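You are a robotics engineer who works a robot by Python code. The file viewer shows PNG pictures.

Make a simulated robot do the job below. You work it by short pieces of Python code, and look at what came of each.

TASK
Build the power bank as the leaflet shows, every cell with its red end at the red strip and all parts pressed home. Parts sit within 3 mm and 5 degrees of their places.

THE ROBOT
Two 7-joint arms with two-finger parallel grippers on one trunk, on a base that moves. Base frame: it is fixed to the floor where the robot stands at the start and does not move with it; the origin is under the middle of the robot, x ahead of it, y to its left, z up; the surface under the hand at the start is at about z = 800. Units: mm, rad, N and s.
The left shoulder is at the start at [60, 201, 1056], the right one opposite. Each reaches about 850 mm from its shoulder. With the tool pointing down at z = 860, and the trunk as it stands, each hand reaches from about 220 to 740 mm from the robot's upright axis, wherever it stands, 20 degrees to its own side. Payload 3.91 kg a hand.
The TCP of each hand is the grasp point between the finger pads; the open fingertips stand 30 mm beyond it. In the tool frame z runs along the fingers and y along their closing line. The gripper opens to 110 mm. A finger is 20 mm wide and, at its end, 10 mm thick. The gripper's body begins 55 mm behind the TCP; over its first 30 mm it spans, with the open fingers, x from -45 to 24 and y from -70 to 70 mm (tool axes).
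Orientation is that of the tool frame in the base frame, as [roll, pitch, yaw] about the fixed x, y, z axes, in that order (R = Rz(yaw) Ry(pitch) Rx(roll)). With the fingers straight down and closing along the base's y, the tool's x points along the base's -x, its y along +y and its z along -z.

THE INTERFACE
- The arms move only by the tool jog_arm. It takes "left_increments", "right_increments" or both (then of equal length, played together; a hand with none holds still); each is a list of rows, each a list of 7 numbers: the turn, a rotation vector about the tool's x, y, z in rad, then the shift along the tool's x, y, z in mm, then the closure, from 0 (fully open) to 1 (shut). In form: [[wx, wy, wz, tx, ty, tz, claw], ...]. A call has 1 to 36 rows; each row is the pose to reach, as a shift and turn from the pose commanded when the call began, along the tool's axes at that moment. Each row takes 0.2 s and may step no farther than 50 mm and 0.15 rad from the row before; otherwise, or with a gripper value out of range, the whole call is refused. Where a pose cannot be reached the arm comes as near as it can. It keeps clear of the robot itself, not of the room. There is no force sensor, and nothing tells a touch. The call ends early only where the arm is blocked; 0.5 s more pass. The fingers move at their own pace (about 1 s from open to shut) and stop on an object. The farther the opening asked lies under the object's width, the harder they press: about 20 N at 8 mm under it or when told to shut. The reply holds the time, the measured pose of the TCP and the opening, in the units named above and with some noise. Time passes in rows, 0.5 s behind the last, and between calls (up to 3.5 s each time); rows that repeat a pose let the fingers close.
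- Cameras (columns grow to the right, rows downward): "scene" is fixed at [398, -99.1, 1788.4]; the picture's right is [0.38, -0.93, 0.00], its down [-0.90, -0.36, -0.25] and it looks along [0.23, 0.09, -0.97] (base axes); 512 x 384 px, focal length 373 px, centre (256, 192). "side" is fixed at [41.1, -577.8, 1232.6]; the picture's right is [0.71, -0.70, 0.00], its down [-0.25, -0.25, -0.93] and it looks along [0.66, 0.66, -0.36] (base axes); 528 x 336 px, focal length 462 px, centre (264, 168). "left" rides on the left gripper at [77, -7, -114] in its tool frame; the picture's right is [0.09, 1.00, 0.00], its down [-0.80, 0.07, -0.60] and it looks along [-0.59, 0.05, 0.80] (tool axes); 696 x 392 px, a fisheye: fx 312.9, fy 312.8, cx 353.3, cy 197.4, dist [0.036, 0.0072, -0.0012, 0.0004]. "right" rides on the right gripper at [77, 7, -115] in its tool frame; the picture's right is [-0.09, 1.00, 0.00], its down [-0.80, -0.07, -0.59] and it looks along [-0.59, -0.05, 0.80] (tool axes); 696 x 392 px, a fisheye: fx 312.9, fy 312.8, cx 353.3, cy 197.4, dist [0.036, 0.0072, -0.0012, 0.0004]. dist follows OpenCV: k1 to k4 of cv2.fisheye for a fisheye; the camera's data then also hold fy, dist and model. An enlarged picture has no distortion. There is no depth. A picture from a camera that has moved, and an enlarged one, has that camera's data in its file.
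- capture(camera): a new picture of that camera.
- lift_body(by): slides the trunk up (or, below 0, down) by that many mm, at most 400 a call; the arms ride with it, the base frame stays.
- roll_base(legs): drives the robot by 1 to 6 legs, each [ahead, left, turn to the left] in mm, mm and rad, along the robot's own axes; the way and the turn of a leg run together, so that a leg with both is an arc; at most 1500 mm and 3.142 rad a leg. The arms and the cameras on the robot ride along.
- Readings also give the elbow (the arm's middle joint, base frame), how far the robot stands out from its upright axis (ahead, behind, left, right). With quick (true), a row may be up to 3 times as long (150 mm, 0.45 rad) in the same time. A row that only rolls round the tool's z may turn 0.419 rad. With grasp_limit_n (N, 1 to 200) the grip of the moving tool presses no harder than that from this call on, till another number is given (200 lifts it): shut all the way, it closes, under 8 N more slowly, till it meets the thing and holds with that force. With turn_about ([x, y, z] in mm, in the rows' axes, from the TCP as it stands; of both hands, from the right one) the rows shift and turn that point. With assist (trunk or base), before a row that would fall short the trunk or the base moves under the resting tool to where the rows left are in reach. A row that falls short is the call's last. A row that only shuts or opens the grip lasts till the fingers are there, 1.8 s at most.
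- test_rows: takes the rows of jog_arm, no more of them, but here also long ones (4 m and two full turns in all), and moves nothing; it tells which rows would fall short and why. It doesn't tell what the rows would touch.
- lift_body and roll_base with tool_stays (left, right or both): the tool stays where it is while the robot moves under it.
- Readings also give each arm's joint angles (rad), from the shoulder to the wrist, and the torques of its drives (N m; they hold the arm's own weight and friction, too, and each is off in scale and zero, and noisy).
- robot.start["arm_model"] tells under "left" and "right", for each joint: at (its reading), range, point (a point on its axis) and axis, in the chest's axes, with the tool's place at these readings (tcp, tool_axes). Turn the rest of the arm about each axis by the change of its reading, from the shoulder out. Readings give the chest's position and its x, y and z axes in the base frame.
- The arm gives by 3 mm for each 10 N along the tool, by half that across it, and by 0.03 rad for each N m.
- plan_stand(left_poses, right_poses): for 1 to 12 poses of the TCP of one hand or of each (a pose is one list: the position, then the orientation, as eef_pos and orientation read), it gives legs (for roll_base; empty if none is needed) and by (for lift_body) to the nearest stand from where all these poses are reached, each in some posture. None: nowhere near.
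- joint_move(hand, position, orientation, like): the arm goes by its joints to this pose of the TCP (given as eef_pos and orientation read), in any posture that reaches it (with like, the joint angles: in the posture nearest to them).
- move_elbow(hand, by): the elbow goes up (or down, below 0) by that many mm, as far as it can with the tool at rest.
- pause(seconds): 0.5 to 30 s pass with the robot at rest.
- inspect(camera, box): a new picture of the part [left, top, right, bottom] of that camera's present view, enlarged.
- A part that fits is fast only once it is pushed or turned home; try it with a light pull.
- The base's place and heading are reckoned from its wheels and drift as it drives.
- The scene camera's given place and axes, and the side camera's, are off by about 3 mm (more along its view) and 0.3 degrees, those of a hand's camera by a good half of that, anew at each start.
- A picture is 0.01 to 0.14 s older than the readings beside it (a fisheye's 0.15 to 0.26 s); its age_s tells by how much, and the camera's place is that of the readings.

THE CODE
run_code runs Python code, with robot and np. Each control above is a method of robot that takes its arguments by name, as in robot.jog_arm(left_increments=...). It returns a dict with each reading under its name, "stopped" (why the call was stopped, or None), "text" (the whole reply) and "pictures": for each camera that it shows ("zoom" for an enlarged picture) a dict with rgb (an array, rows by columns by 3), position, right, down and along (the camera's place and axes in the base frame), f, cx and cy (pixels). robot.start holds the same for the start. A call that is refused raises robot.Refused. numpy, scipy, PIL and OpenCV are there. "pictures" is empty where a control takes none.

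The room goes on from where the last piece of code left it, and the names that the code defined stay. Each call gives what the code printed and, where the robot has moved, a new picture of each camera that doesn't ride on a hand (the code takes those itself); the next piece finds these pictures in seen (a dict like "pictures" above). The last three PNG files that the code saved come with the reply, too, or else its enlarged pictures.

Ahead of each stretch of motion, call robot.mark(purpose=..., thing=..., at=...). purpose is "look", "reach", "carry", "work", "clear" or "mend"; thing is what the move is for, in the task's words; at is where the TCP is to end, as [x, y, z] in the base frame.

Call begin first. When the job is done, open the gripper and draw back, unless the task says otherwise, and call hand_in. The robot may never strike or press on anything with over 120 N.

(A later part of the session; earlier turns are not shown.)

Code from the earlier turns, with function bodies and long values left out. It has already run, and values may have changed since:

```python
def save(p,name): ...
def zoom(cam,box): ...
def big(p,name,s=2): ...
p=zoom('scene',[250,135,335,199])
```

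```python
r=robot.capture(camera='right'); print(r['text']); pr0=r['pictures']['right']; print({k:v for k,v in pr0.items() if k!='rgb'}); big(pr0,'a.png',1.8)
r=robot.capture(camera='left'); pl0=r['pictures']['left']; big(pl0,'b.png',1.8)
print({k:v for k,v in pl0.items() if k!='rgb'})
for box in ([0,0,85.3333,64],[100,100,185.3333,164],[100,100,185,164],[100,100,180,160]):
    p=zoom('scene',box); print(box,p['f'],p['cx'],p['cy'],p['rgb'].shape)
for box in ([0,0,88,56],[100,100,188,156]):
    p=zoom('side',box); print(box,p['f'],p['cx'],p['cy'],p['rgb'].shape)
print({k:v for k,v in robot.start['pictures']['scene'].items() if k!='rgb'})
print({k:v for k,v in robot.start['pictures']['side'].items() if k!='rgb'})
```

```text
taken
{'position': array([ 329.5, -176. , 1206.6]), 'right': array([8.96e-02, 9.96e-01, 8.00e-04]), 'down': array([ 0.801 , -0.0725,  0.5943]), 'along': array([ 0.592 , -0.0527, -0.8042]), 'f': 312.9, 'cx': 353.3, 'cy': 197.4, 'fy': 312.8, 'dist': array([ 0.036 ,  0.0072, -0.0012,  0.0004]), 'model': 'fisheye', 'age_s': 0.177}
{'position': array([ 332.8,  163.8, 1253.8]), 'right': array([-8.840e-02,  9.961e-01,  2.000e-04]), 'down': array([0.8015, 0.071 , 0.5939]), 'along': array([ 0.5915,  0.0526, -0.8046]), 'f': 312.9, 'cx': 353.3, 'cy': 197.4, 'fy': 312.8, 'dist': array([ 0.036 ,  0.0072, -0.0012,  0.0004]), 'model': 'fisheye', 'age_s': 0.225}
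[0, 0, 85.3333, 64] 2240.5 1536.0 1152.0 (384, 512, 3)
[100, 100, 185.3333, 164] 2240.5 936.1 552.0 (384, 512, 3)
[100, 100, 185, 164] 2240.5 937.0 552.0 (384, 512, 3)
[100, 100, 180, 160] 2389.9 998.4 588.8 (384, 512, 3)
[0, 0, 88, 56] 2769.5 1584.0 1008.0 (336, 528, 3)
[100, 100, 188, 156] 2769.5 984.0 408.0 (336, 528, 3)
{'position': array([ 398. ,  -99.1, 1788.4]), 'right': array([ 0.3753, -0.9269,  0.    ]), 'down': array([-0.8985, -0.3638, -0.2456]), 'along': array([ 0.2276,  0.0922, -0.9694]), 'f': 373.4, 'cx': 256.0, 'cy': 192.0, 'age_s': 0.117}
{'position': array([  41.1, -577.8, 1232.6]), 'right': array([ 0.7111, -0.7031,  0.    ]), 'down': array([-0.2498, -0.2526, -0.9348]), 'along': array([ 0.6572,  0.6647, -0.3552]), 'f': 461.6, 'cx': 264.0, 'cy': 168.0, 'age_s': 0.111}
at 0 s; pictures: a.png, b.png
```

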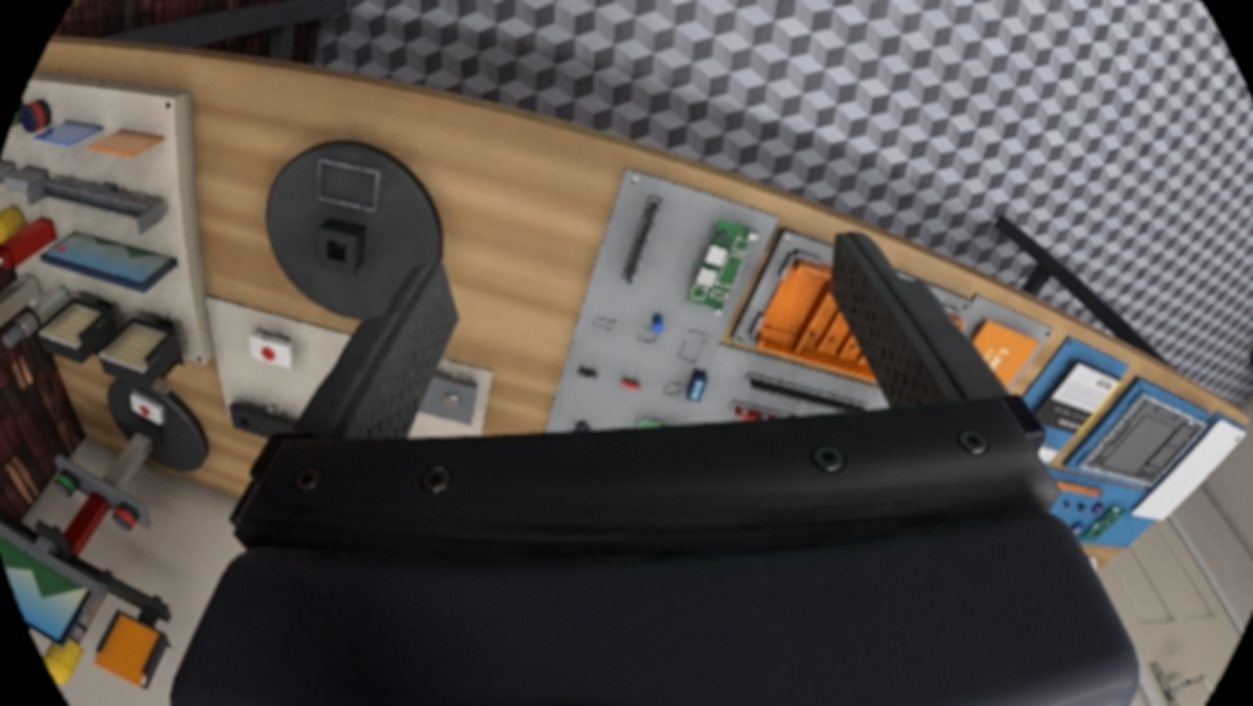

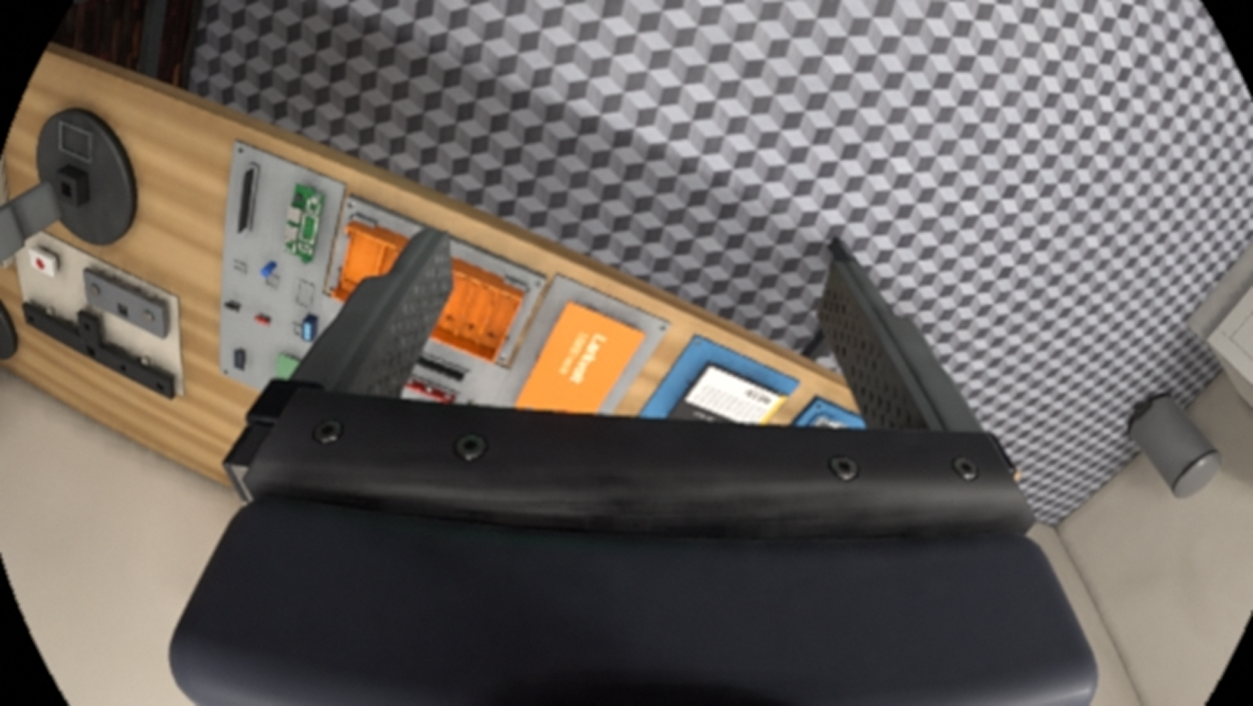

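```python
src='''
import numpy as np, cv2
from PIL import Image
from scipy.spatial.transform import Rotation as Rot
def camR(p):
    R=np.array([p['right'],p['down'],p['along']],float)
    U,_,Vt=np.linalg.svd(R); return U@Vt
def proj(p,X):
    X=np.asarray(X,float); c=(X-np.asarray(p['position']))@camR(p).T
    return np.stack([p['cx']+p['f']*c[...,0]/c[...,2],p['cy']+p['f']*c[...,1]/c[...,2]],-1)
def ray(p,uv):
    uv=np.asarray(uv,float)
    d=np.stack([(uv[...,0]-p['cx'])/p['f'],(uv[...,1]-p['cy'])/p['f'],np.ones(uv.shape[:-1])],-1)@camR(p)
    return d/np.linalg.norm(d,axis=-1,keepdims=True)
def onz(p,uv,z):
    d=ray(p,uv); o=np.asarray(p['position'],float)
    t=(z-o[2])/d[...,2]; return o+d*t[...,None] if d.ndim>1 else o+d*t
def tri(obs):
    A=np.zeros((3,3)); b=np.zeros(3)
    for p,uv in obs:
        d=ray(p,uv); M=np.eye(3)-np.outer(d,d); A+=M; b+=M@np.asarray(p['position'])
    X=np.linalg.solve(A,b)
    res=[np.linalg.norm(np.cross(X-np.asarray(p['position']),ray(p,uv))) for p,uv in obs]
    return X,res
def sample(p,X,interp=cv2.INTER_CUBIC):
    uv=proj(p,X)-0.5
    return cv2.remap(np.asarray(p['rgb']).astype(np.float32),uv[...,0].astype(np.float32),uv[...,1].astype(np.float32),interp,borderMode=cv2.BORDER_CONSTANT)
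def wr(im,name):
    Image.fromarray(np.clip(im,0,255).astype(np.uint8)).save(name)
def crop(p,box,s,name=None,grid=20,gamma=1.0,pts=None,lines=None):
    l,t,r,b=box
    W=int((r-l)*s); H=int((b-t)*s)
    xs=l+(np.arange(W)+.5)/s-.5; ys=t+(np.arange(H)+.5)/s-.5
    mx,my=np.meshgrid(xs,ys)
    im=cv2.remap(np.asarray(p['rgb']).astype(np.float32),mx.astype(np.float32),my.astype(np.float32),cv2.INTER_CUBIC)
    im=(255*(np.clip(im,0,255)/255)**gamma).astype(np.uint8).copy()
    if grid:
        for x in np.arange(np.ceil(l/grid)*grid,r,grid):
            u=int((x-l)*s); cv2.line(im,(u,0),(u,8),(255,255,0),1); cv2.putText(im,str(int(x)),(u+2,20),0,0.4,(255,255,0),1)
        for y in np.arange(np.ceil(t/grid)*grid,b,grid):
            v=int((y-t)*s); cv2.line(im,(0,v),(8,v),(255,255,0),1); cv2.putText(im,str(int(y)),(10,v+4),0,0.4,(255,255,0),1)
    def q(uv): return (int(round(((uv[0]-l)*s-.5)*16)),int(round(((uv[1]-t)*s-.5)*16)))
    if pts is not None:
        for uv in pts: cv2.circle(im,q(uv),3*16,(255,0,255),1,cv2.LINE_AA,4)
    if lines is not None:
        for L in lines:
            col=L[2] if len(L)>2 else (0,255,0)
            cv2.line(im,q(L[0]),q(L[1]),col,1,cv2.LINE_AA,4)
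    if name: wr(im,name)
    return im
'''
open('geo.py','w').write(src); exec(src)
def mosaic(cam,box,n=1):
    W,H,tw,th={'scene':(512,384,85,64),'side':(528,336,88,56)}[cam]
    acc=np.zeros((H*6,W*6,3),np.float32); wt=np.zeros((H*6,W*6,1),np.float32)
    l,t,r,b=box
    xs=np.unique(np.clip(np.round(np.linspace(l,max(l,r-tw),int(np.ceil(max(0,r-l-tw)/(tw-6)))+1)),1,W-tw-1)).astype(int)
    ys=np.unique(np.clip(np.round(np.linspace(t,max(t,b-th),int(np.ceil(max(0,b-t-th)/(th-6)))+1)),0,H-th)).astype(int)
    for x in xs:
        for y in ys:
            for k in range(n):
                p=zoom(cam,[x,y,x+tw,y+th])
                ox=int(round(W*3-p['cx'])); oy=int(round(H*3-p['cy']))
                assert abs(W*3-p['cx']-ox)<0.11 and abs(H*3-p['cy']-oy)<.11
                w=np.outer(np.minimum(np.minimum(np.arange(H)+1,H-np.arange(H)),18),np.minimum(np.minimum(np.arange(W)+1,W-np.arange(W)),18))[...,None].astype(np.float32)
                acc[oy:oy+H,ox:ox+W]+=p['rgb']*w; wt[oy:oy+H,ox:ox+W]+=w
    q=dict(p); q['rgb']=acc/np.maximum(wt,1e-6); q['cx']=W*3; q['cy']=H*3; q['name']=cam
    return q
import time; t0=time.time()
SC0=mosaic('scene',[175,80,385,285],2); print(time.time()-t0)
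SD0=mosaic('side',[195,150,455,315],2); print(time.time()-t0)
crop(SC0,[175*6,80*6,385*6,285*6],1,'a.png',100)
crop(SD0,[195*6,150*6,455*6,315*6],1,'b.png',100)
```

```text
8.751524209976196
18.25952911376953
at 0 s; pictures: a.png, b.png
```

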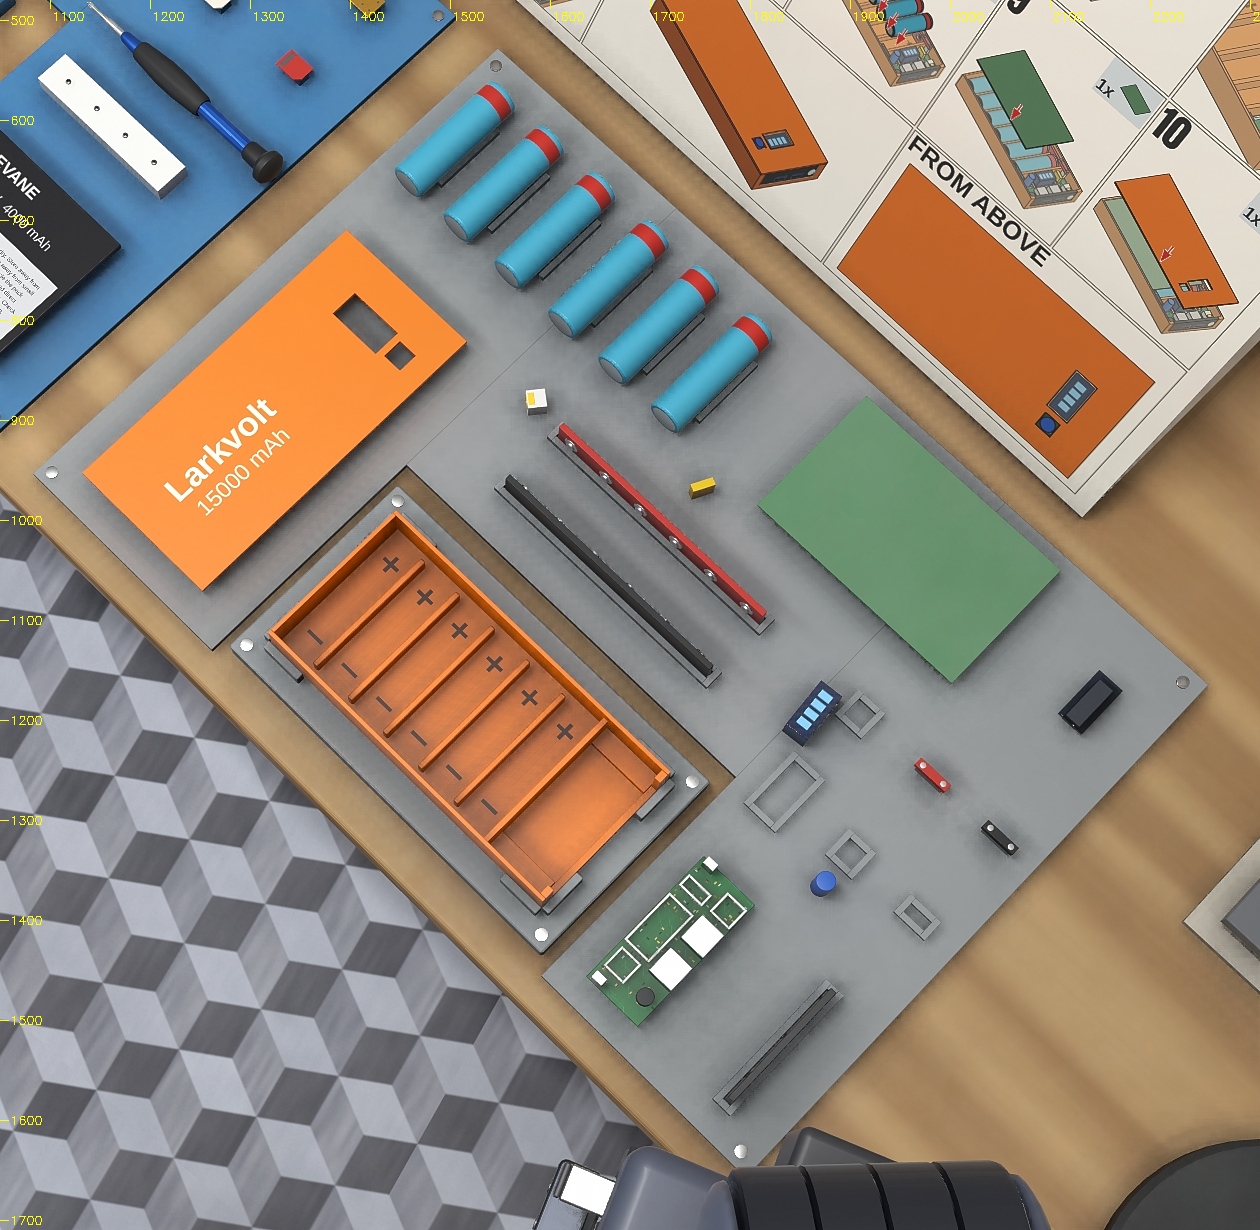

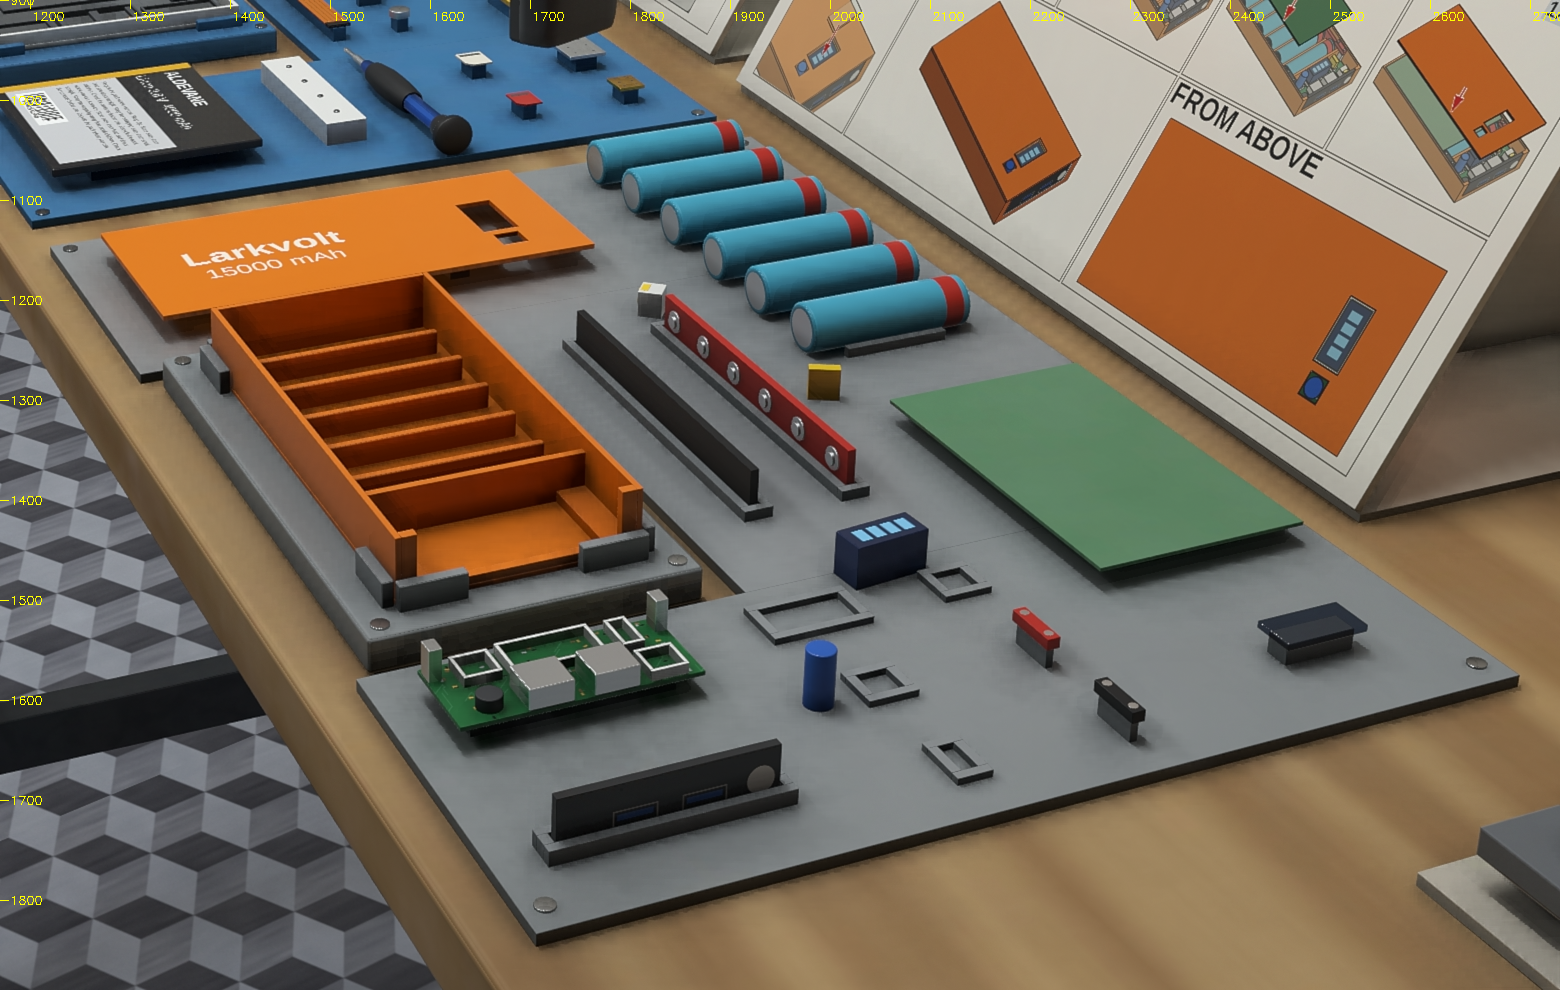

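```python
oS=np.array([1050,480]); oD=np.array([1170,900])
P={'fs_nr':((541,934),(379,624)),'fs_fr':((692,782),(677,560)),'fs_nl':((246,645),(182,360)),
'ms_nr':((740,1151),(544,905)),'ms_fr':((1182,682),(1476,663)),'ms_nl':((51,472),(70,248)),
'lid1':((83,471),(102,234)),'lid2':((203,590),(163,316)),'lid3':((467,342),(594,244)),'lid4':((347,230),(508,170)),
'pad1':((758,506),(890,402)),'pad2':((952,682),(1102,568)),'pad3':((1059,571),(1302,522)),'pad4':((867,396),(1074,363)),
'btn':((825,881),(821,649)),'rl1':((922,765),(1024,612)),'rl2':((943,784),(1048,632)),'bl1':((990,828),(1107,683)),'bl2':((1010,847),(1134,705)),
'mat_nr':((740,1171),(538,934)),'mat_fr':((1207,684),(1519,676)),'mat_nl':((33,472),(50,247)),'mat_in':((541,976),(357,680)),
'case_nl':((268,634),(211,308)),'case_fl':((396,512),(429,272))}
for k,(a,b) in P.items():
    X,res=tri([(SC0,oS+a),(SD0,oD+b)]); print(k,X.round(1),np.round(res,2))
def montage(items,name,half=16,s=6,cols=8,gamma=0.8):
    tiles=[]
    for lab,p,uv in items:
        im=crop(p,[uv[0]-half,uv[1]-half,uv[0]+half,uv[1]+half],s,grid=0,gamma=gamma)
        im=cv2.resize(im,(2*half*s,2*half*s))
        c=half*s
        for d in (-1,1):
            cv2.line(im,(c+d*4,c),(c+d*14,c),(255,0,255),1); cv2.line(im,(c,c+d*4),(c,c+d*14),(255,0,255),1)
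        cv2.putText(im,lab,(2,12),0,0.45,(255,255,0),1); cv2.rectangle(im,(0,0),(2*c-1,2*c-1),(0,0,0),1); tiles.append(im)
    while len(tiles)%cols: tiles.append(np.zeros_like(tiles[0]))
    wr(np.vstack([np.hstack(tiles[i:i+cols]) for i in range(0,len(tiles),cols)]),name)
montage([(k,SC0,oS+a) for k,(a,b) in P.items()],'a.png',cols=7)
montage([(k,SD0,oD+b) for k,(a,b) in P.items()],'b.png',cols=7)
```

```text
fs_nr [527.4 -72.2 805.2] [0.56 0.56]
fs_fr [ 616.2 -109.9  805.8] [0.15 0.15]
fs_nl [598.8 100.5 806. ] [0.86 0.86]
ms_nr [ 473.7 -187.1  796.2] [0.11 0.11]
ms_fr [ 745.8 -301.2  797.6] [0.7 0.7]
ms_nl [642.8 220.  797.9] [1.08 1.08]
lid1 [646.1 203.4 808. ] [1.27 1.27]
lid2 [614.4 128.8 808.5] [1.27 1.27]
lid3 [771.9  62.7 808.9] [0.74 0.74]
lid4 [803.1 137.1 809. ] [0.99 0.99]
pad1 [748.9 -92.1 805.6] [0.27 0.27]
pad2 [ 703.7 -202.8  805.6] [0.26 0.26]
pad3 [ 771.7 -231.3  805.8] [0.53 0.53]
pad4 [ 818.1 -120.2  806.3] [0.56 0.56]
btn [ 595.  -179.7  814.6] [0.21 0.21]
rl1 [ 661.8 -202.7  808. ] [0.32 0.32]
rl2 [ 657.  -214.1  808.4] [0.22 0.22]
bl1 [ 646.3 -240.2  807.9] [0.43 0.43]
bl2 [ 641.6 -251.4  808. ] [0.67 0.67]
mat_nr [ 466.5 -190.8  793.2] [0.61 0.61]
mat_fr [ 749.6 -312.4  796.6] [0.79 0.79]
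mat_nl [639.7 228.3 796.7] [1.35 1.35]
mat_in [511.5 -79.1 796.4] [0.25 0.25]
case_nl [602.6  88.8 828.7] [0.68 0.68]
case_fl [677.   57.6 828.7] [0.07 0.07]
at 0 s; pictures: a.png, b.png
```

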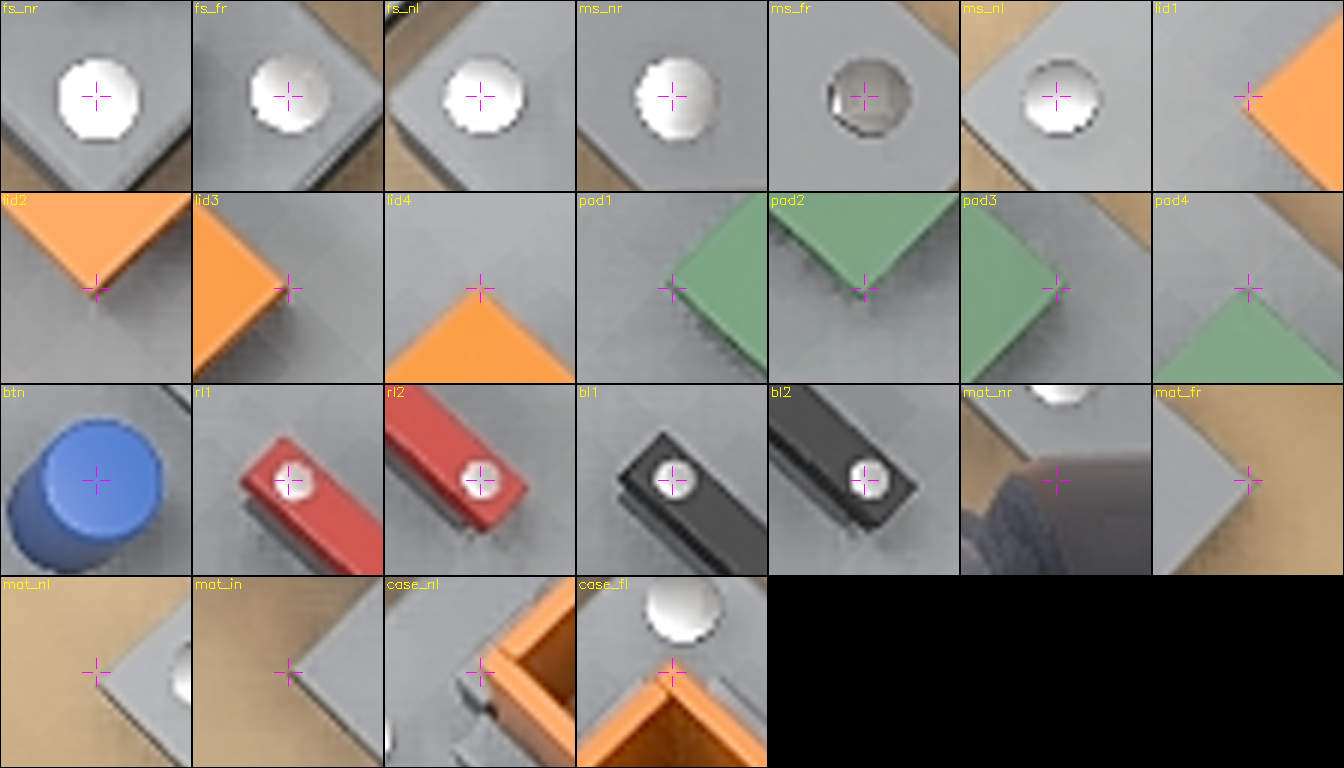

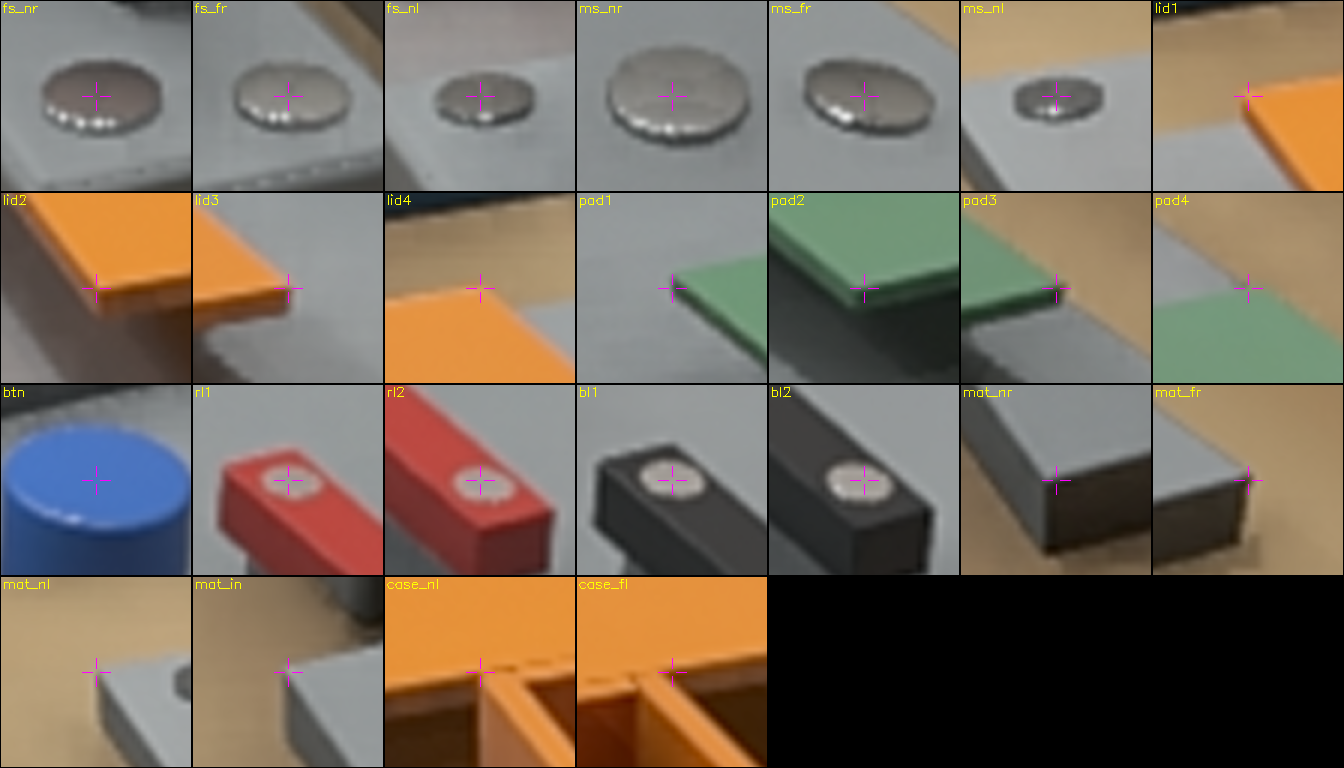

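```python
def hz(cam,cx,cy,w=116,n=1):
    h=w*392/696
    ps=[zoom(cam,[cx-w/2,cy-h/2,cx+w/2,cy+h/2]) for i in range(n)]
    p=dict(ps[0]); p['rgb']=np.mean([q['rgb'].astype(np.float32) for q in ps],0)
    for k in ('position','right','down','along'): p[k]=np.mean([q[k] for q in ps],0)
    p['sd']=np.std([q['position'] for q in ps],0)
    return p
p=hz('right',395,150,n=3); print({k:v for k,v in p.items() if k!='rgb'}); big(p,'a.png',2)
p=hz('right',480,165,n=3); print({k:v for k,v in p.items() if k!='rgb'}); big(p,'b.png',2)
p=hz('left',240,160,n=3); print({k:v for k,v in p.items() if k!='rgb'}); big(p,'c.png',2)
```

```text
{'position': array([ 329.5, -176. , 1206.6]), 'right': array([8.96e-02, 9.96e-01, 8.00e-04]), 'down': array([ 0.801 , -0.0725,  0.5943]), 'along': array([ 0.592 , -0.0527, -0.8042]), 'f': 1790.6, 'cx': 95.1, 'cy': 631.0, 'age_s': 0.177, 'sd': array([0., 0., 0.])}
{'position': array([ 329.5, -176. , 1206.6]), 'right': array([8.96e-02, 9.96e-01, 8.00e-04]), 'down': array([ 0.801 , -0.0725,  0.5943]), 'along': array([ 0.592 , -0.0527, -0.8042]), 'f': 1561.0, 'cx': -348.1, 'cy': 531.3, 'age_s': 0.177, 'sd': array([0., 0., 0.])}
{'position': array([ 332.8,  163.8, 1253.8]), 'right': array([-8.840e-02,  9.961e-01,  2.000e-04]), 'down': array([0.8015, 0.071 , 0.5939]), 'along': array([ 0.5915,  0.0526, -0.8046]), 'f': 1606.0, 'cx': 982.2, 'cy': 560.9, 'age_s': 0.225, 'sd': array([0., 0., 0.])}
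at 0 s; pictures: a.png, b.png, c.png
```

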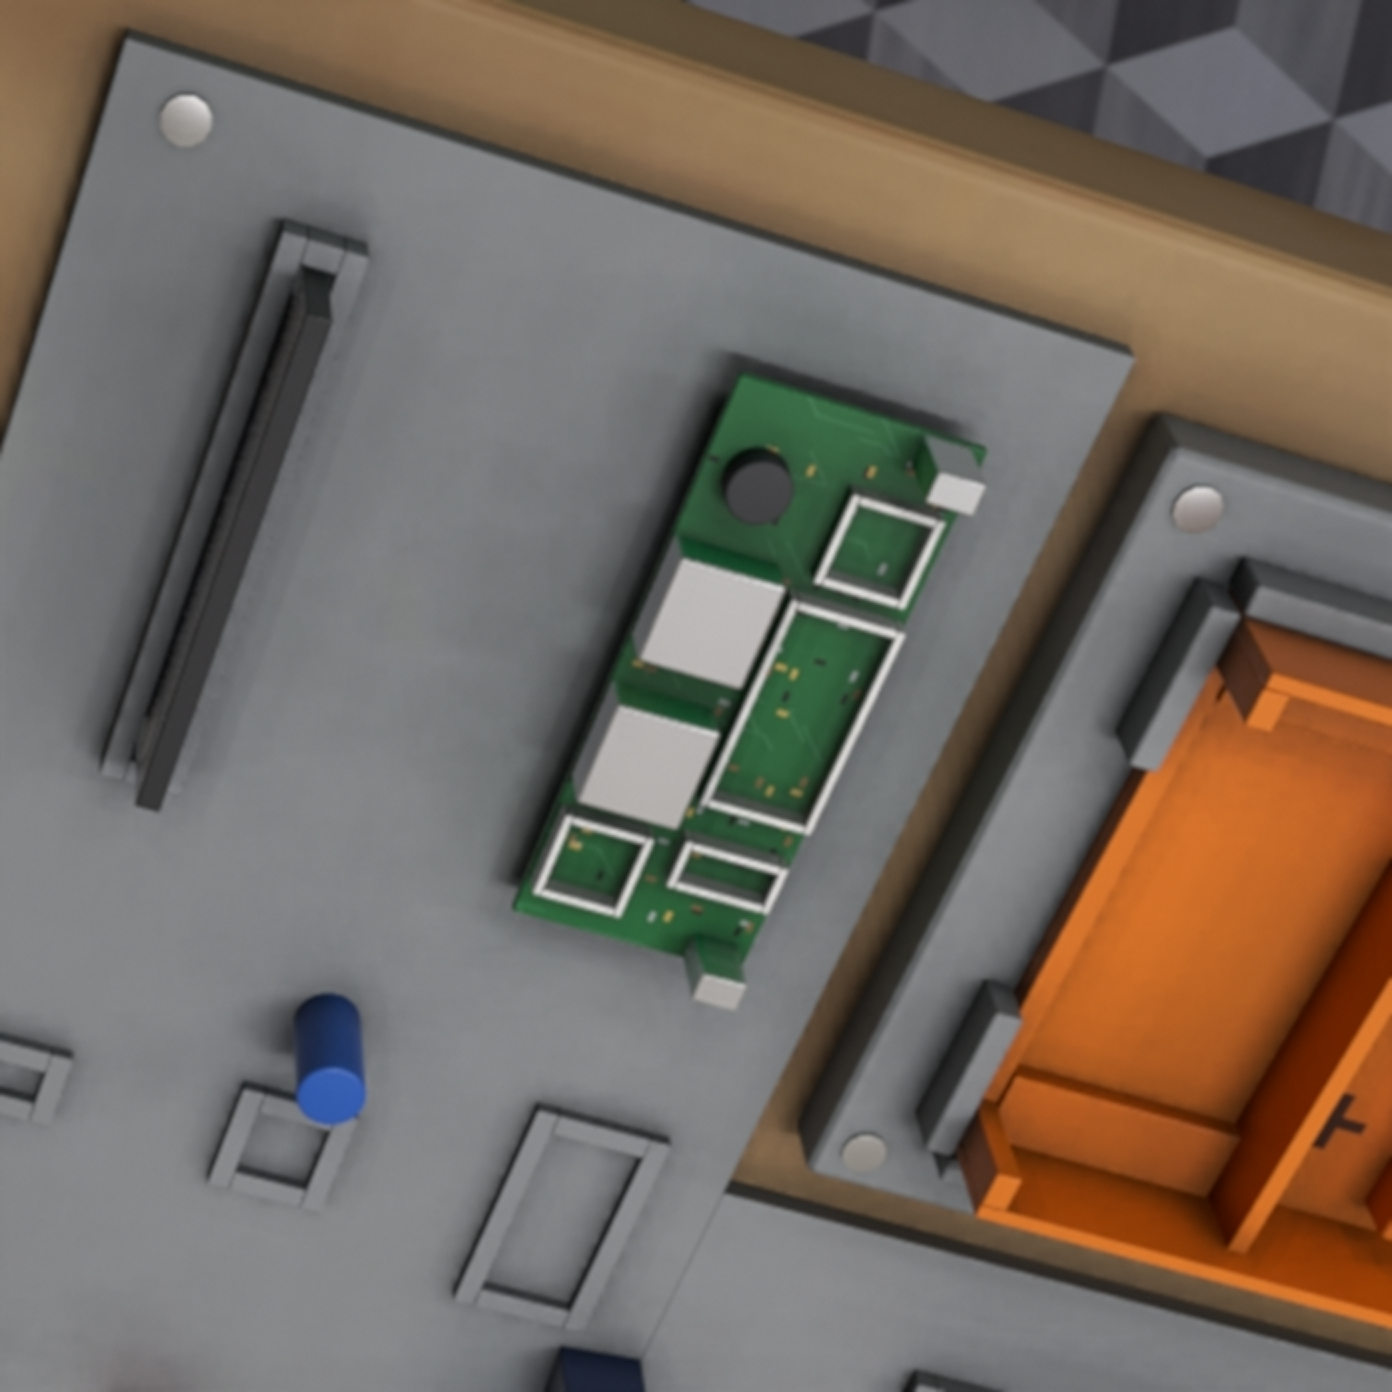

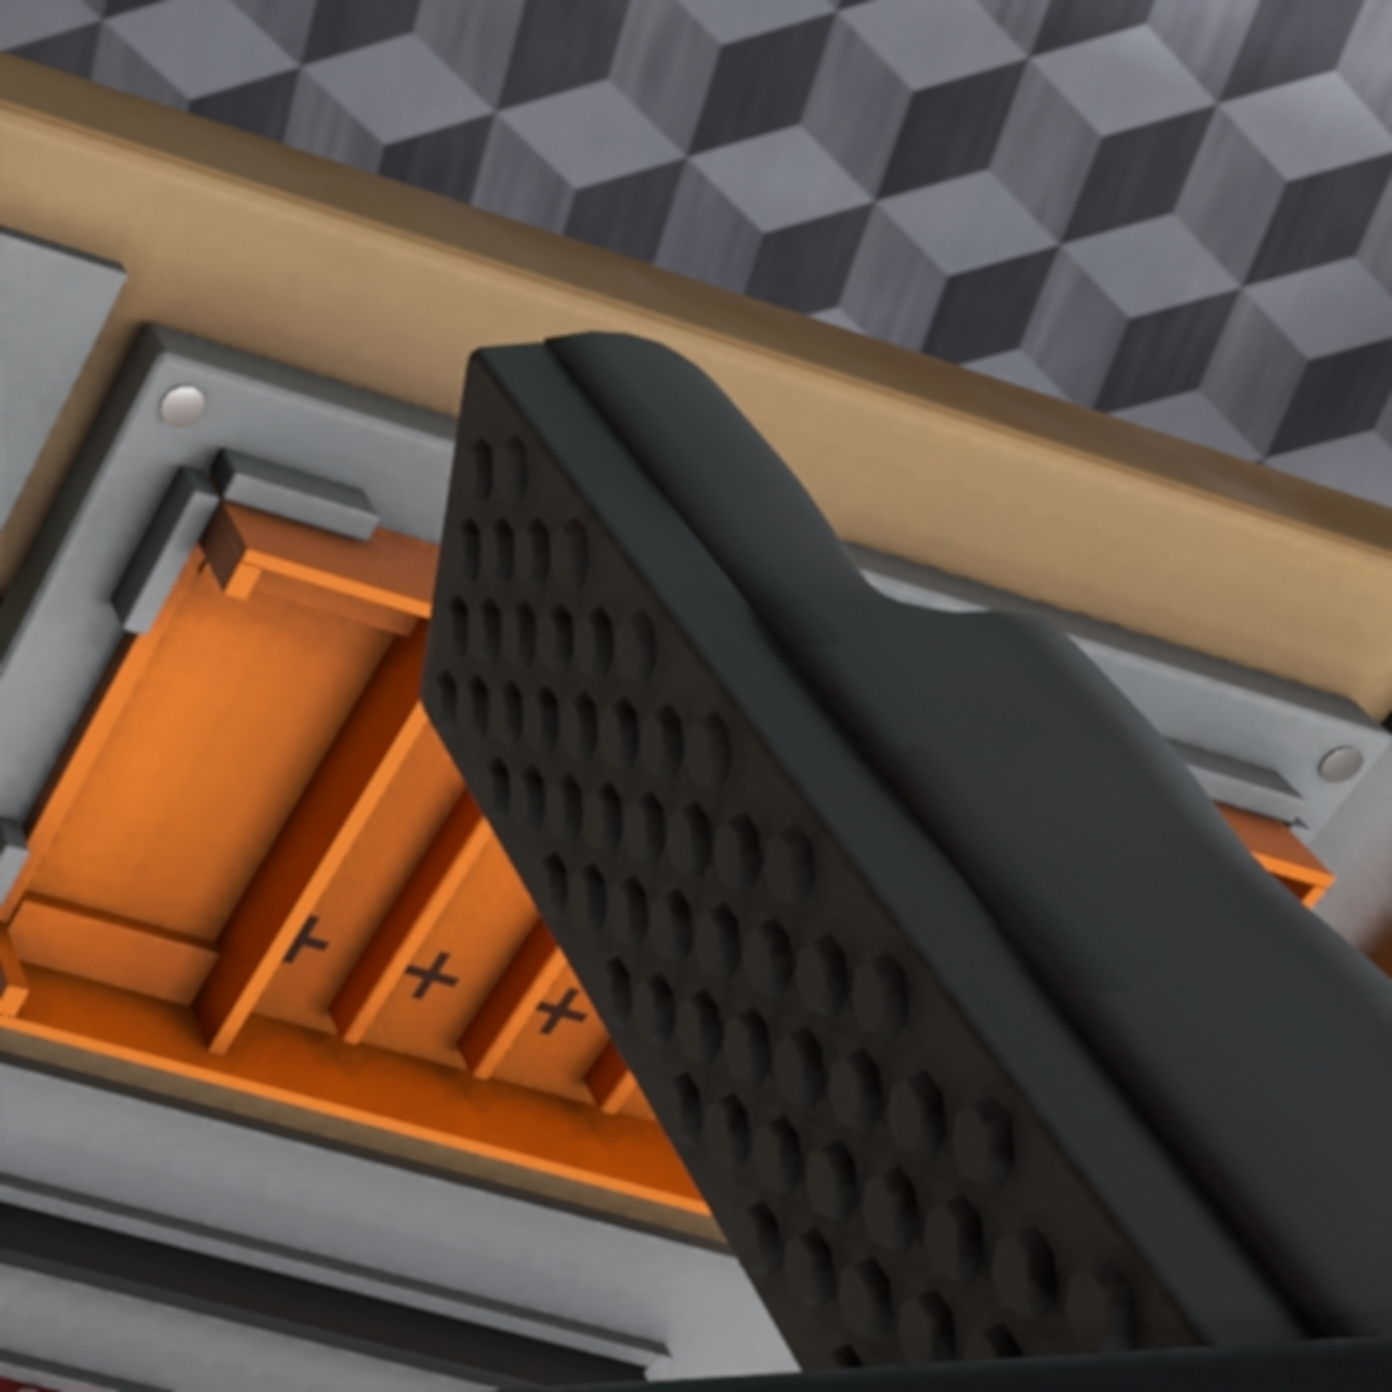

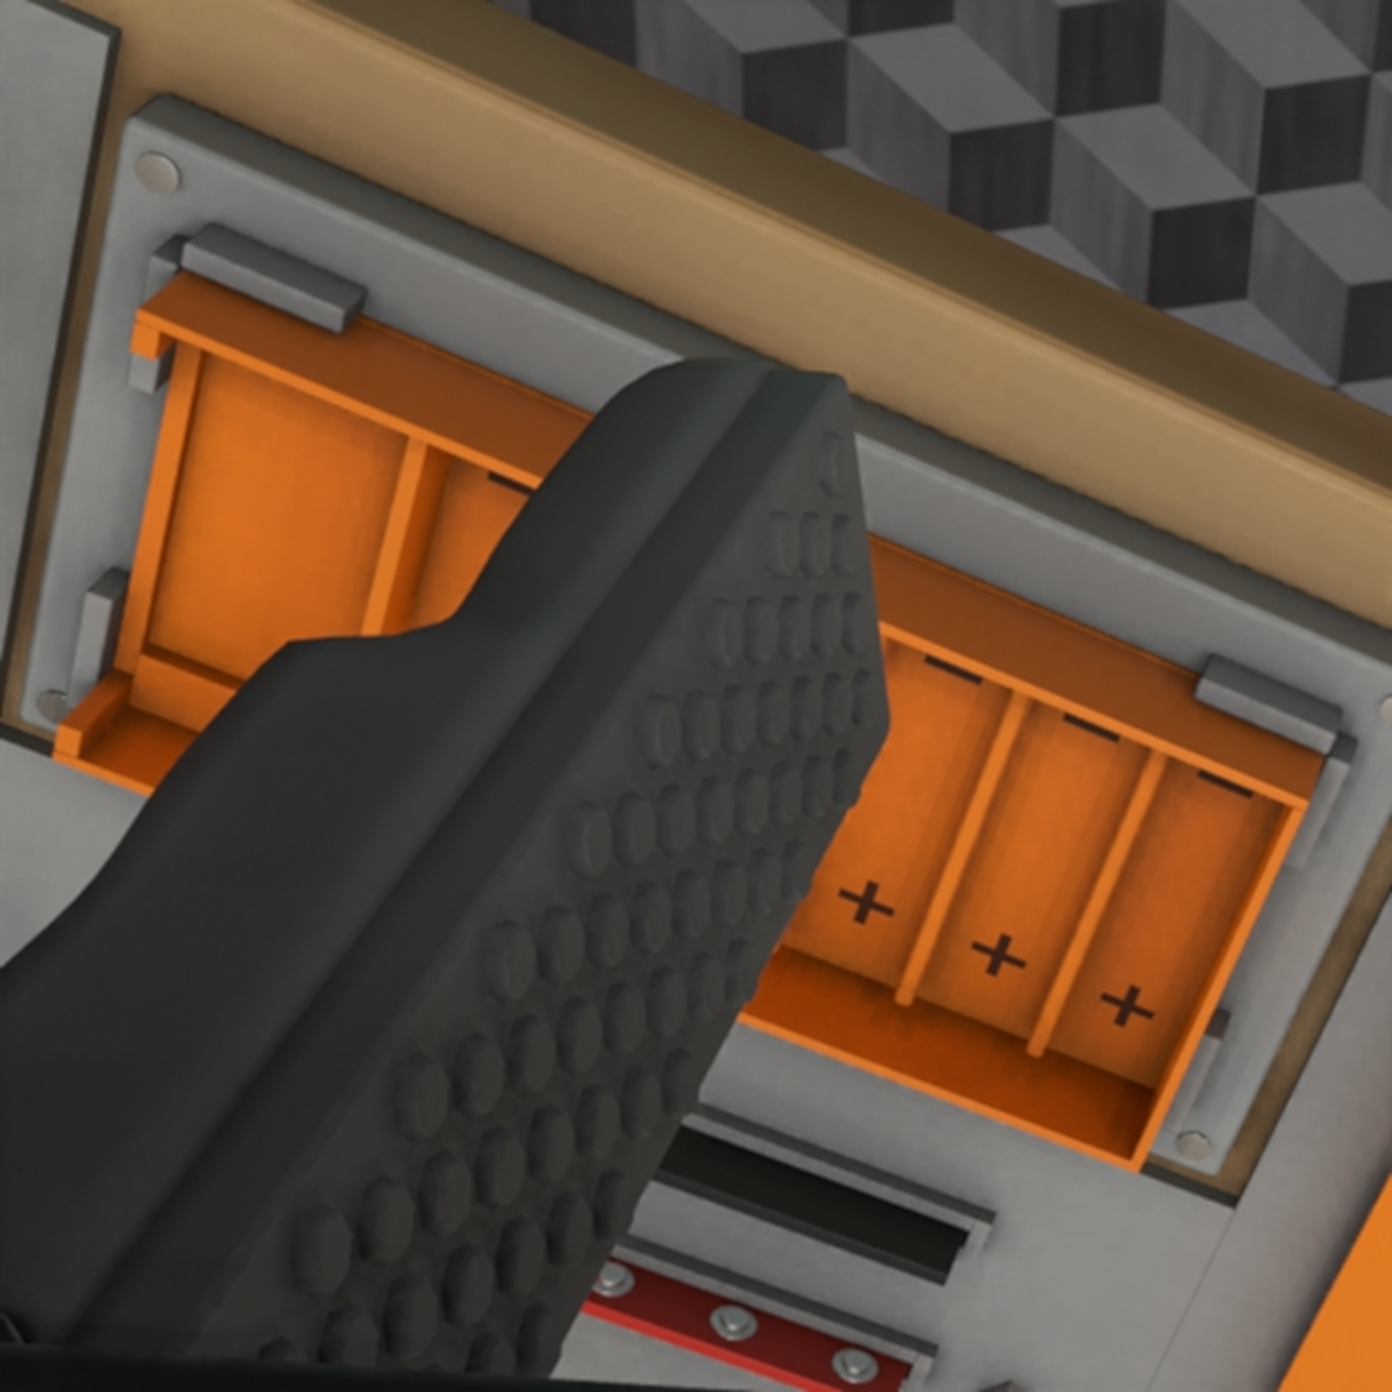

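```python
dS=dict(fs_nr=(2,3),fs_fr=(2,-3),fs_nl=(3,0),ms_nr=(6,2),ms_fr=(5,2),ms_nl=(4,2),lid1=(-8,7),lid2=(-2,2),lid3=(-2,-2),lid4=(0,-3),pad1=(0,-3),pad2=(0,3),pad3=(4,0),pad4=(-2,-4),btn=(6,-1),rl1=(5,0),rl2=(0,-1),bl1=(3,-1),bl2=(4,-1),mat_fr=(4,0),mat_nl=(0,6),mat_in=(0,0),case_nl=(2,-12),case_fl=(0,-12))
dD=dict(fs_nr=(6,0),fs_fr=(5,-2),fs_nl=(5,0),ms_nr=(6,-3),ms_fr=(4,-2),ms_nl=(2,2),lid1=(-6,5),lid2=(5,3),lid3=(2,0),lid4=(3,-3),pad1=(0,-8),pad2=(-3,0),pad3=(8,-2),pad4=(6,-6),btn=(2,-2),rl1=(3,0),rl2=(3,3),bl1=(1,-3),bl2=(-4,2),mat_fr=(2,-3),mat_nl=(2,-4),mat_in=(-2,3),case_nl=(0,4),mat_nr=(-10,0))
OBS={k:{} for k in P}
for k in dS: OBS[k]['S']=oS+np.array(P[k][0])+np.array(dS[k])/6
for k in dD: OBS[k]['D']=oD+np.array(P[k][1])+np.array(dD[k])/6
X0={k:tri([(SC0,oS+a),(SD0,oD+b)])[0] for k,(a,b) in P.items()}
def fish_uv(pc,X):
    c=camR(pc)@(np.asarray(X,float)-pc['position']); r=np.hypot(c[0],c[1]); th=np.arctan2(r,c[2]); k=pc['dist']
    td=th*(1+k[0]*th**2+k[1]*th**4+k[2]*th**6+k[3]*th**8)
    return np.array([pc['cx']+pc['f']*td*c[0]/r,pc['cy']+pc['fy']*td*c[1]/r])
def hzoom(cam,pc,X,w=100):
    u,v=fish_uv(pc,X)
    return zoom(cam,[max(0,u-w/2),max(0,v-w/2),min(696,u+w/2),min(392,v+w/2)])
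HZ={'R':{},'L':{}}
for c,cam,pc in (('R','right',pr0),('L','left',pl0)):
    items=[]
    for k in X0:
        u,v=fish_uv(pc,X0[k])
        if v<235 and 60<u<640:
            p=hzoom(cam,pc,X0[k],90); HZ[c][k]=p
            items.append((k,p,proj(p,X0[k])))
    montage(items,'a.png' if c=='R' else 'b.png',half=40,s=3,cols=6)
p=zoom('side',[195,95,310,170]); big(p,'c.png',2.4)
```

```text
at 0 s; pictures: a.png, b.png, c.png
```

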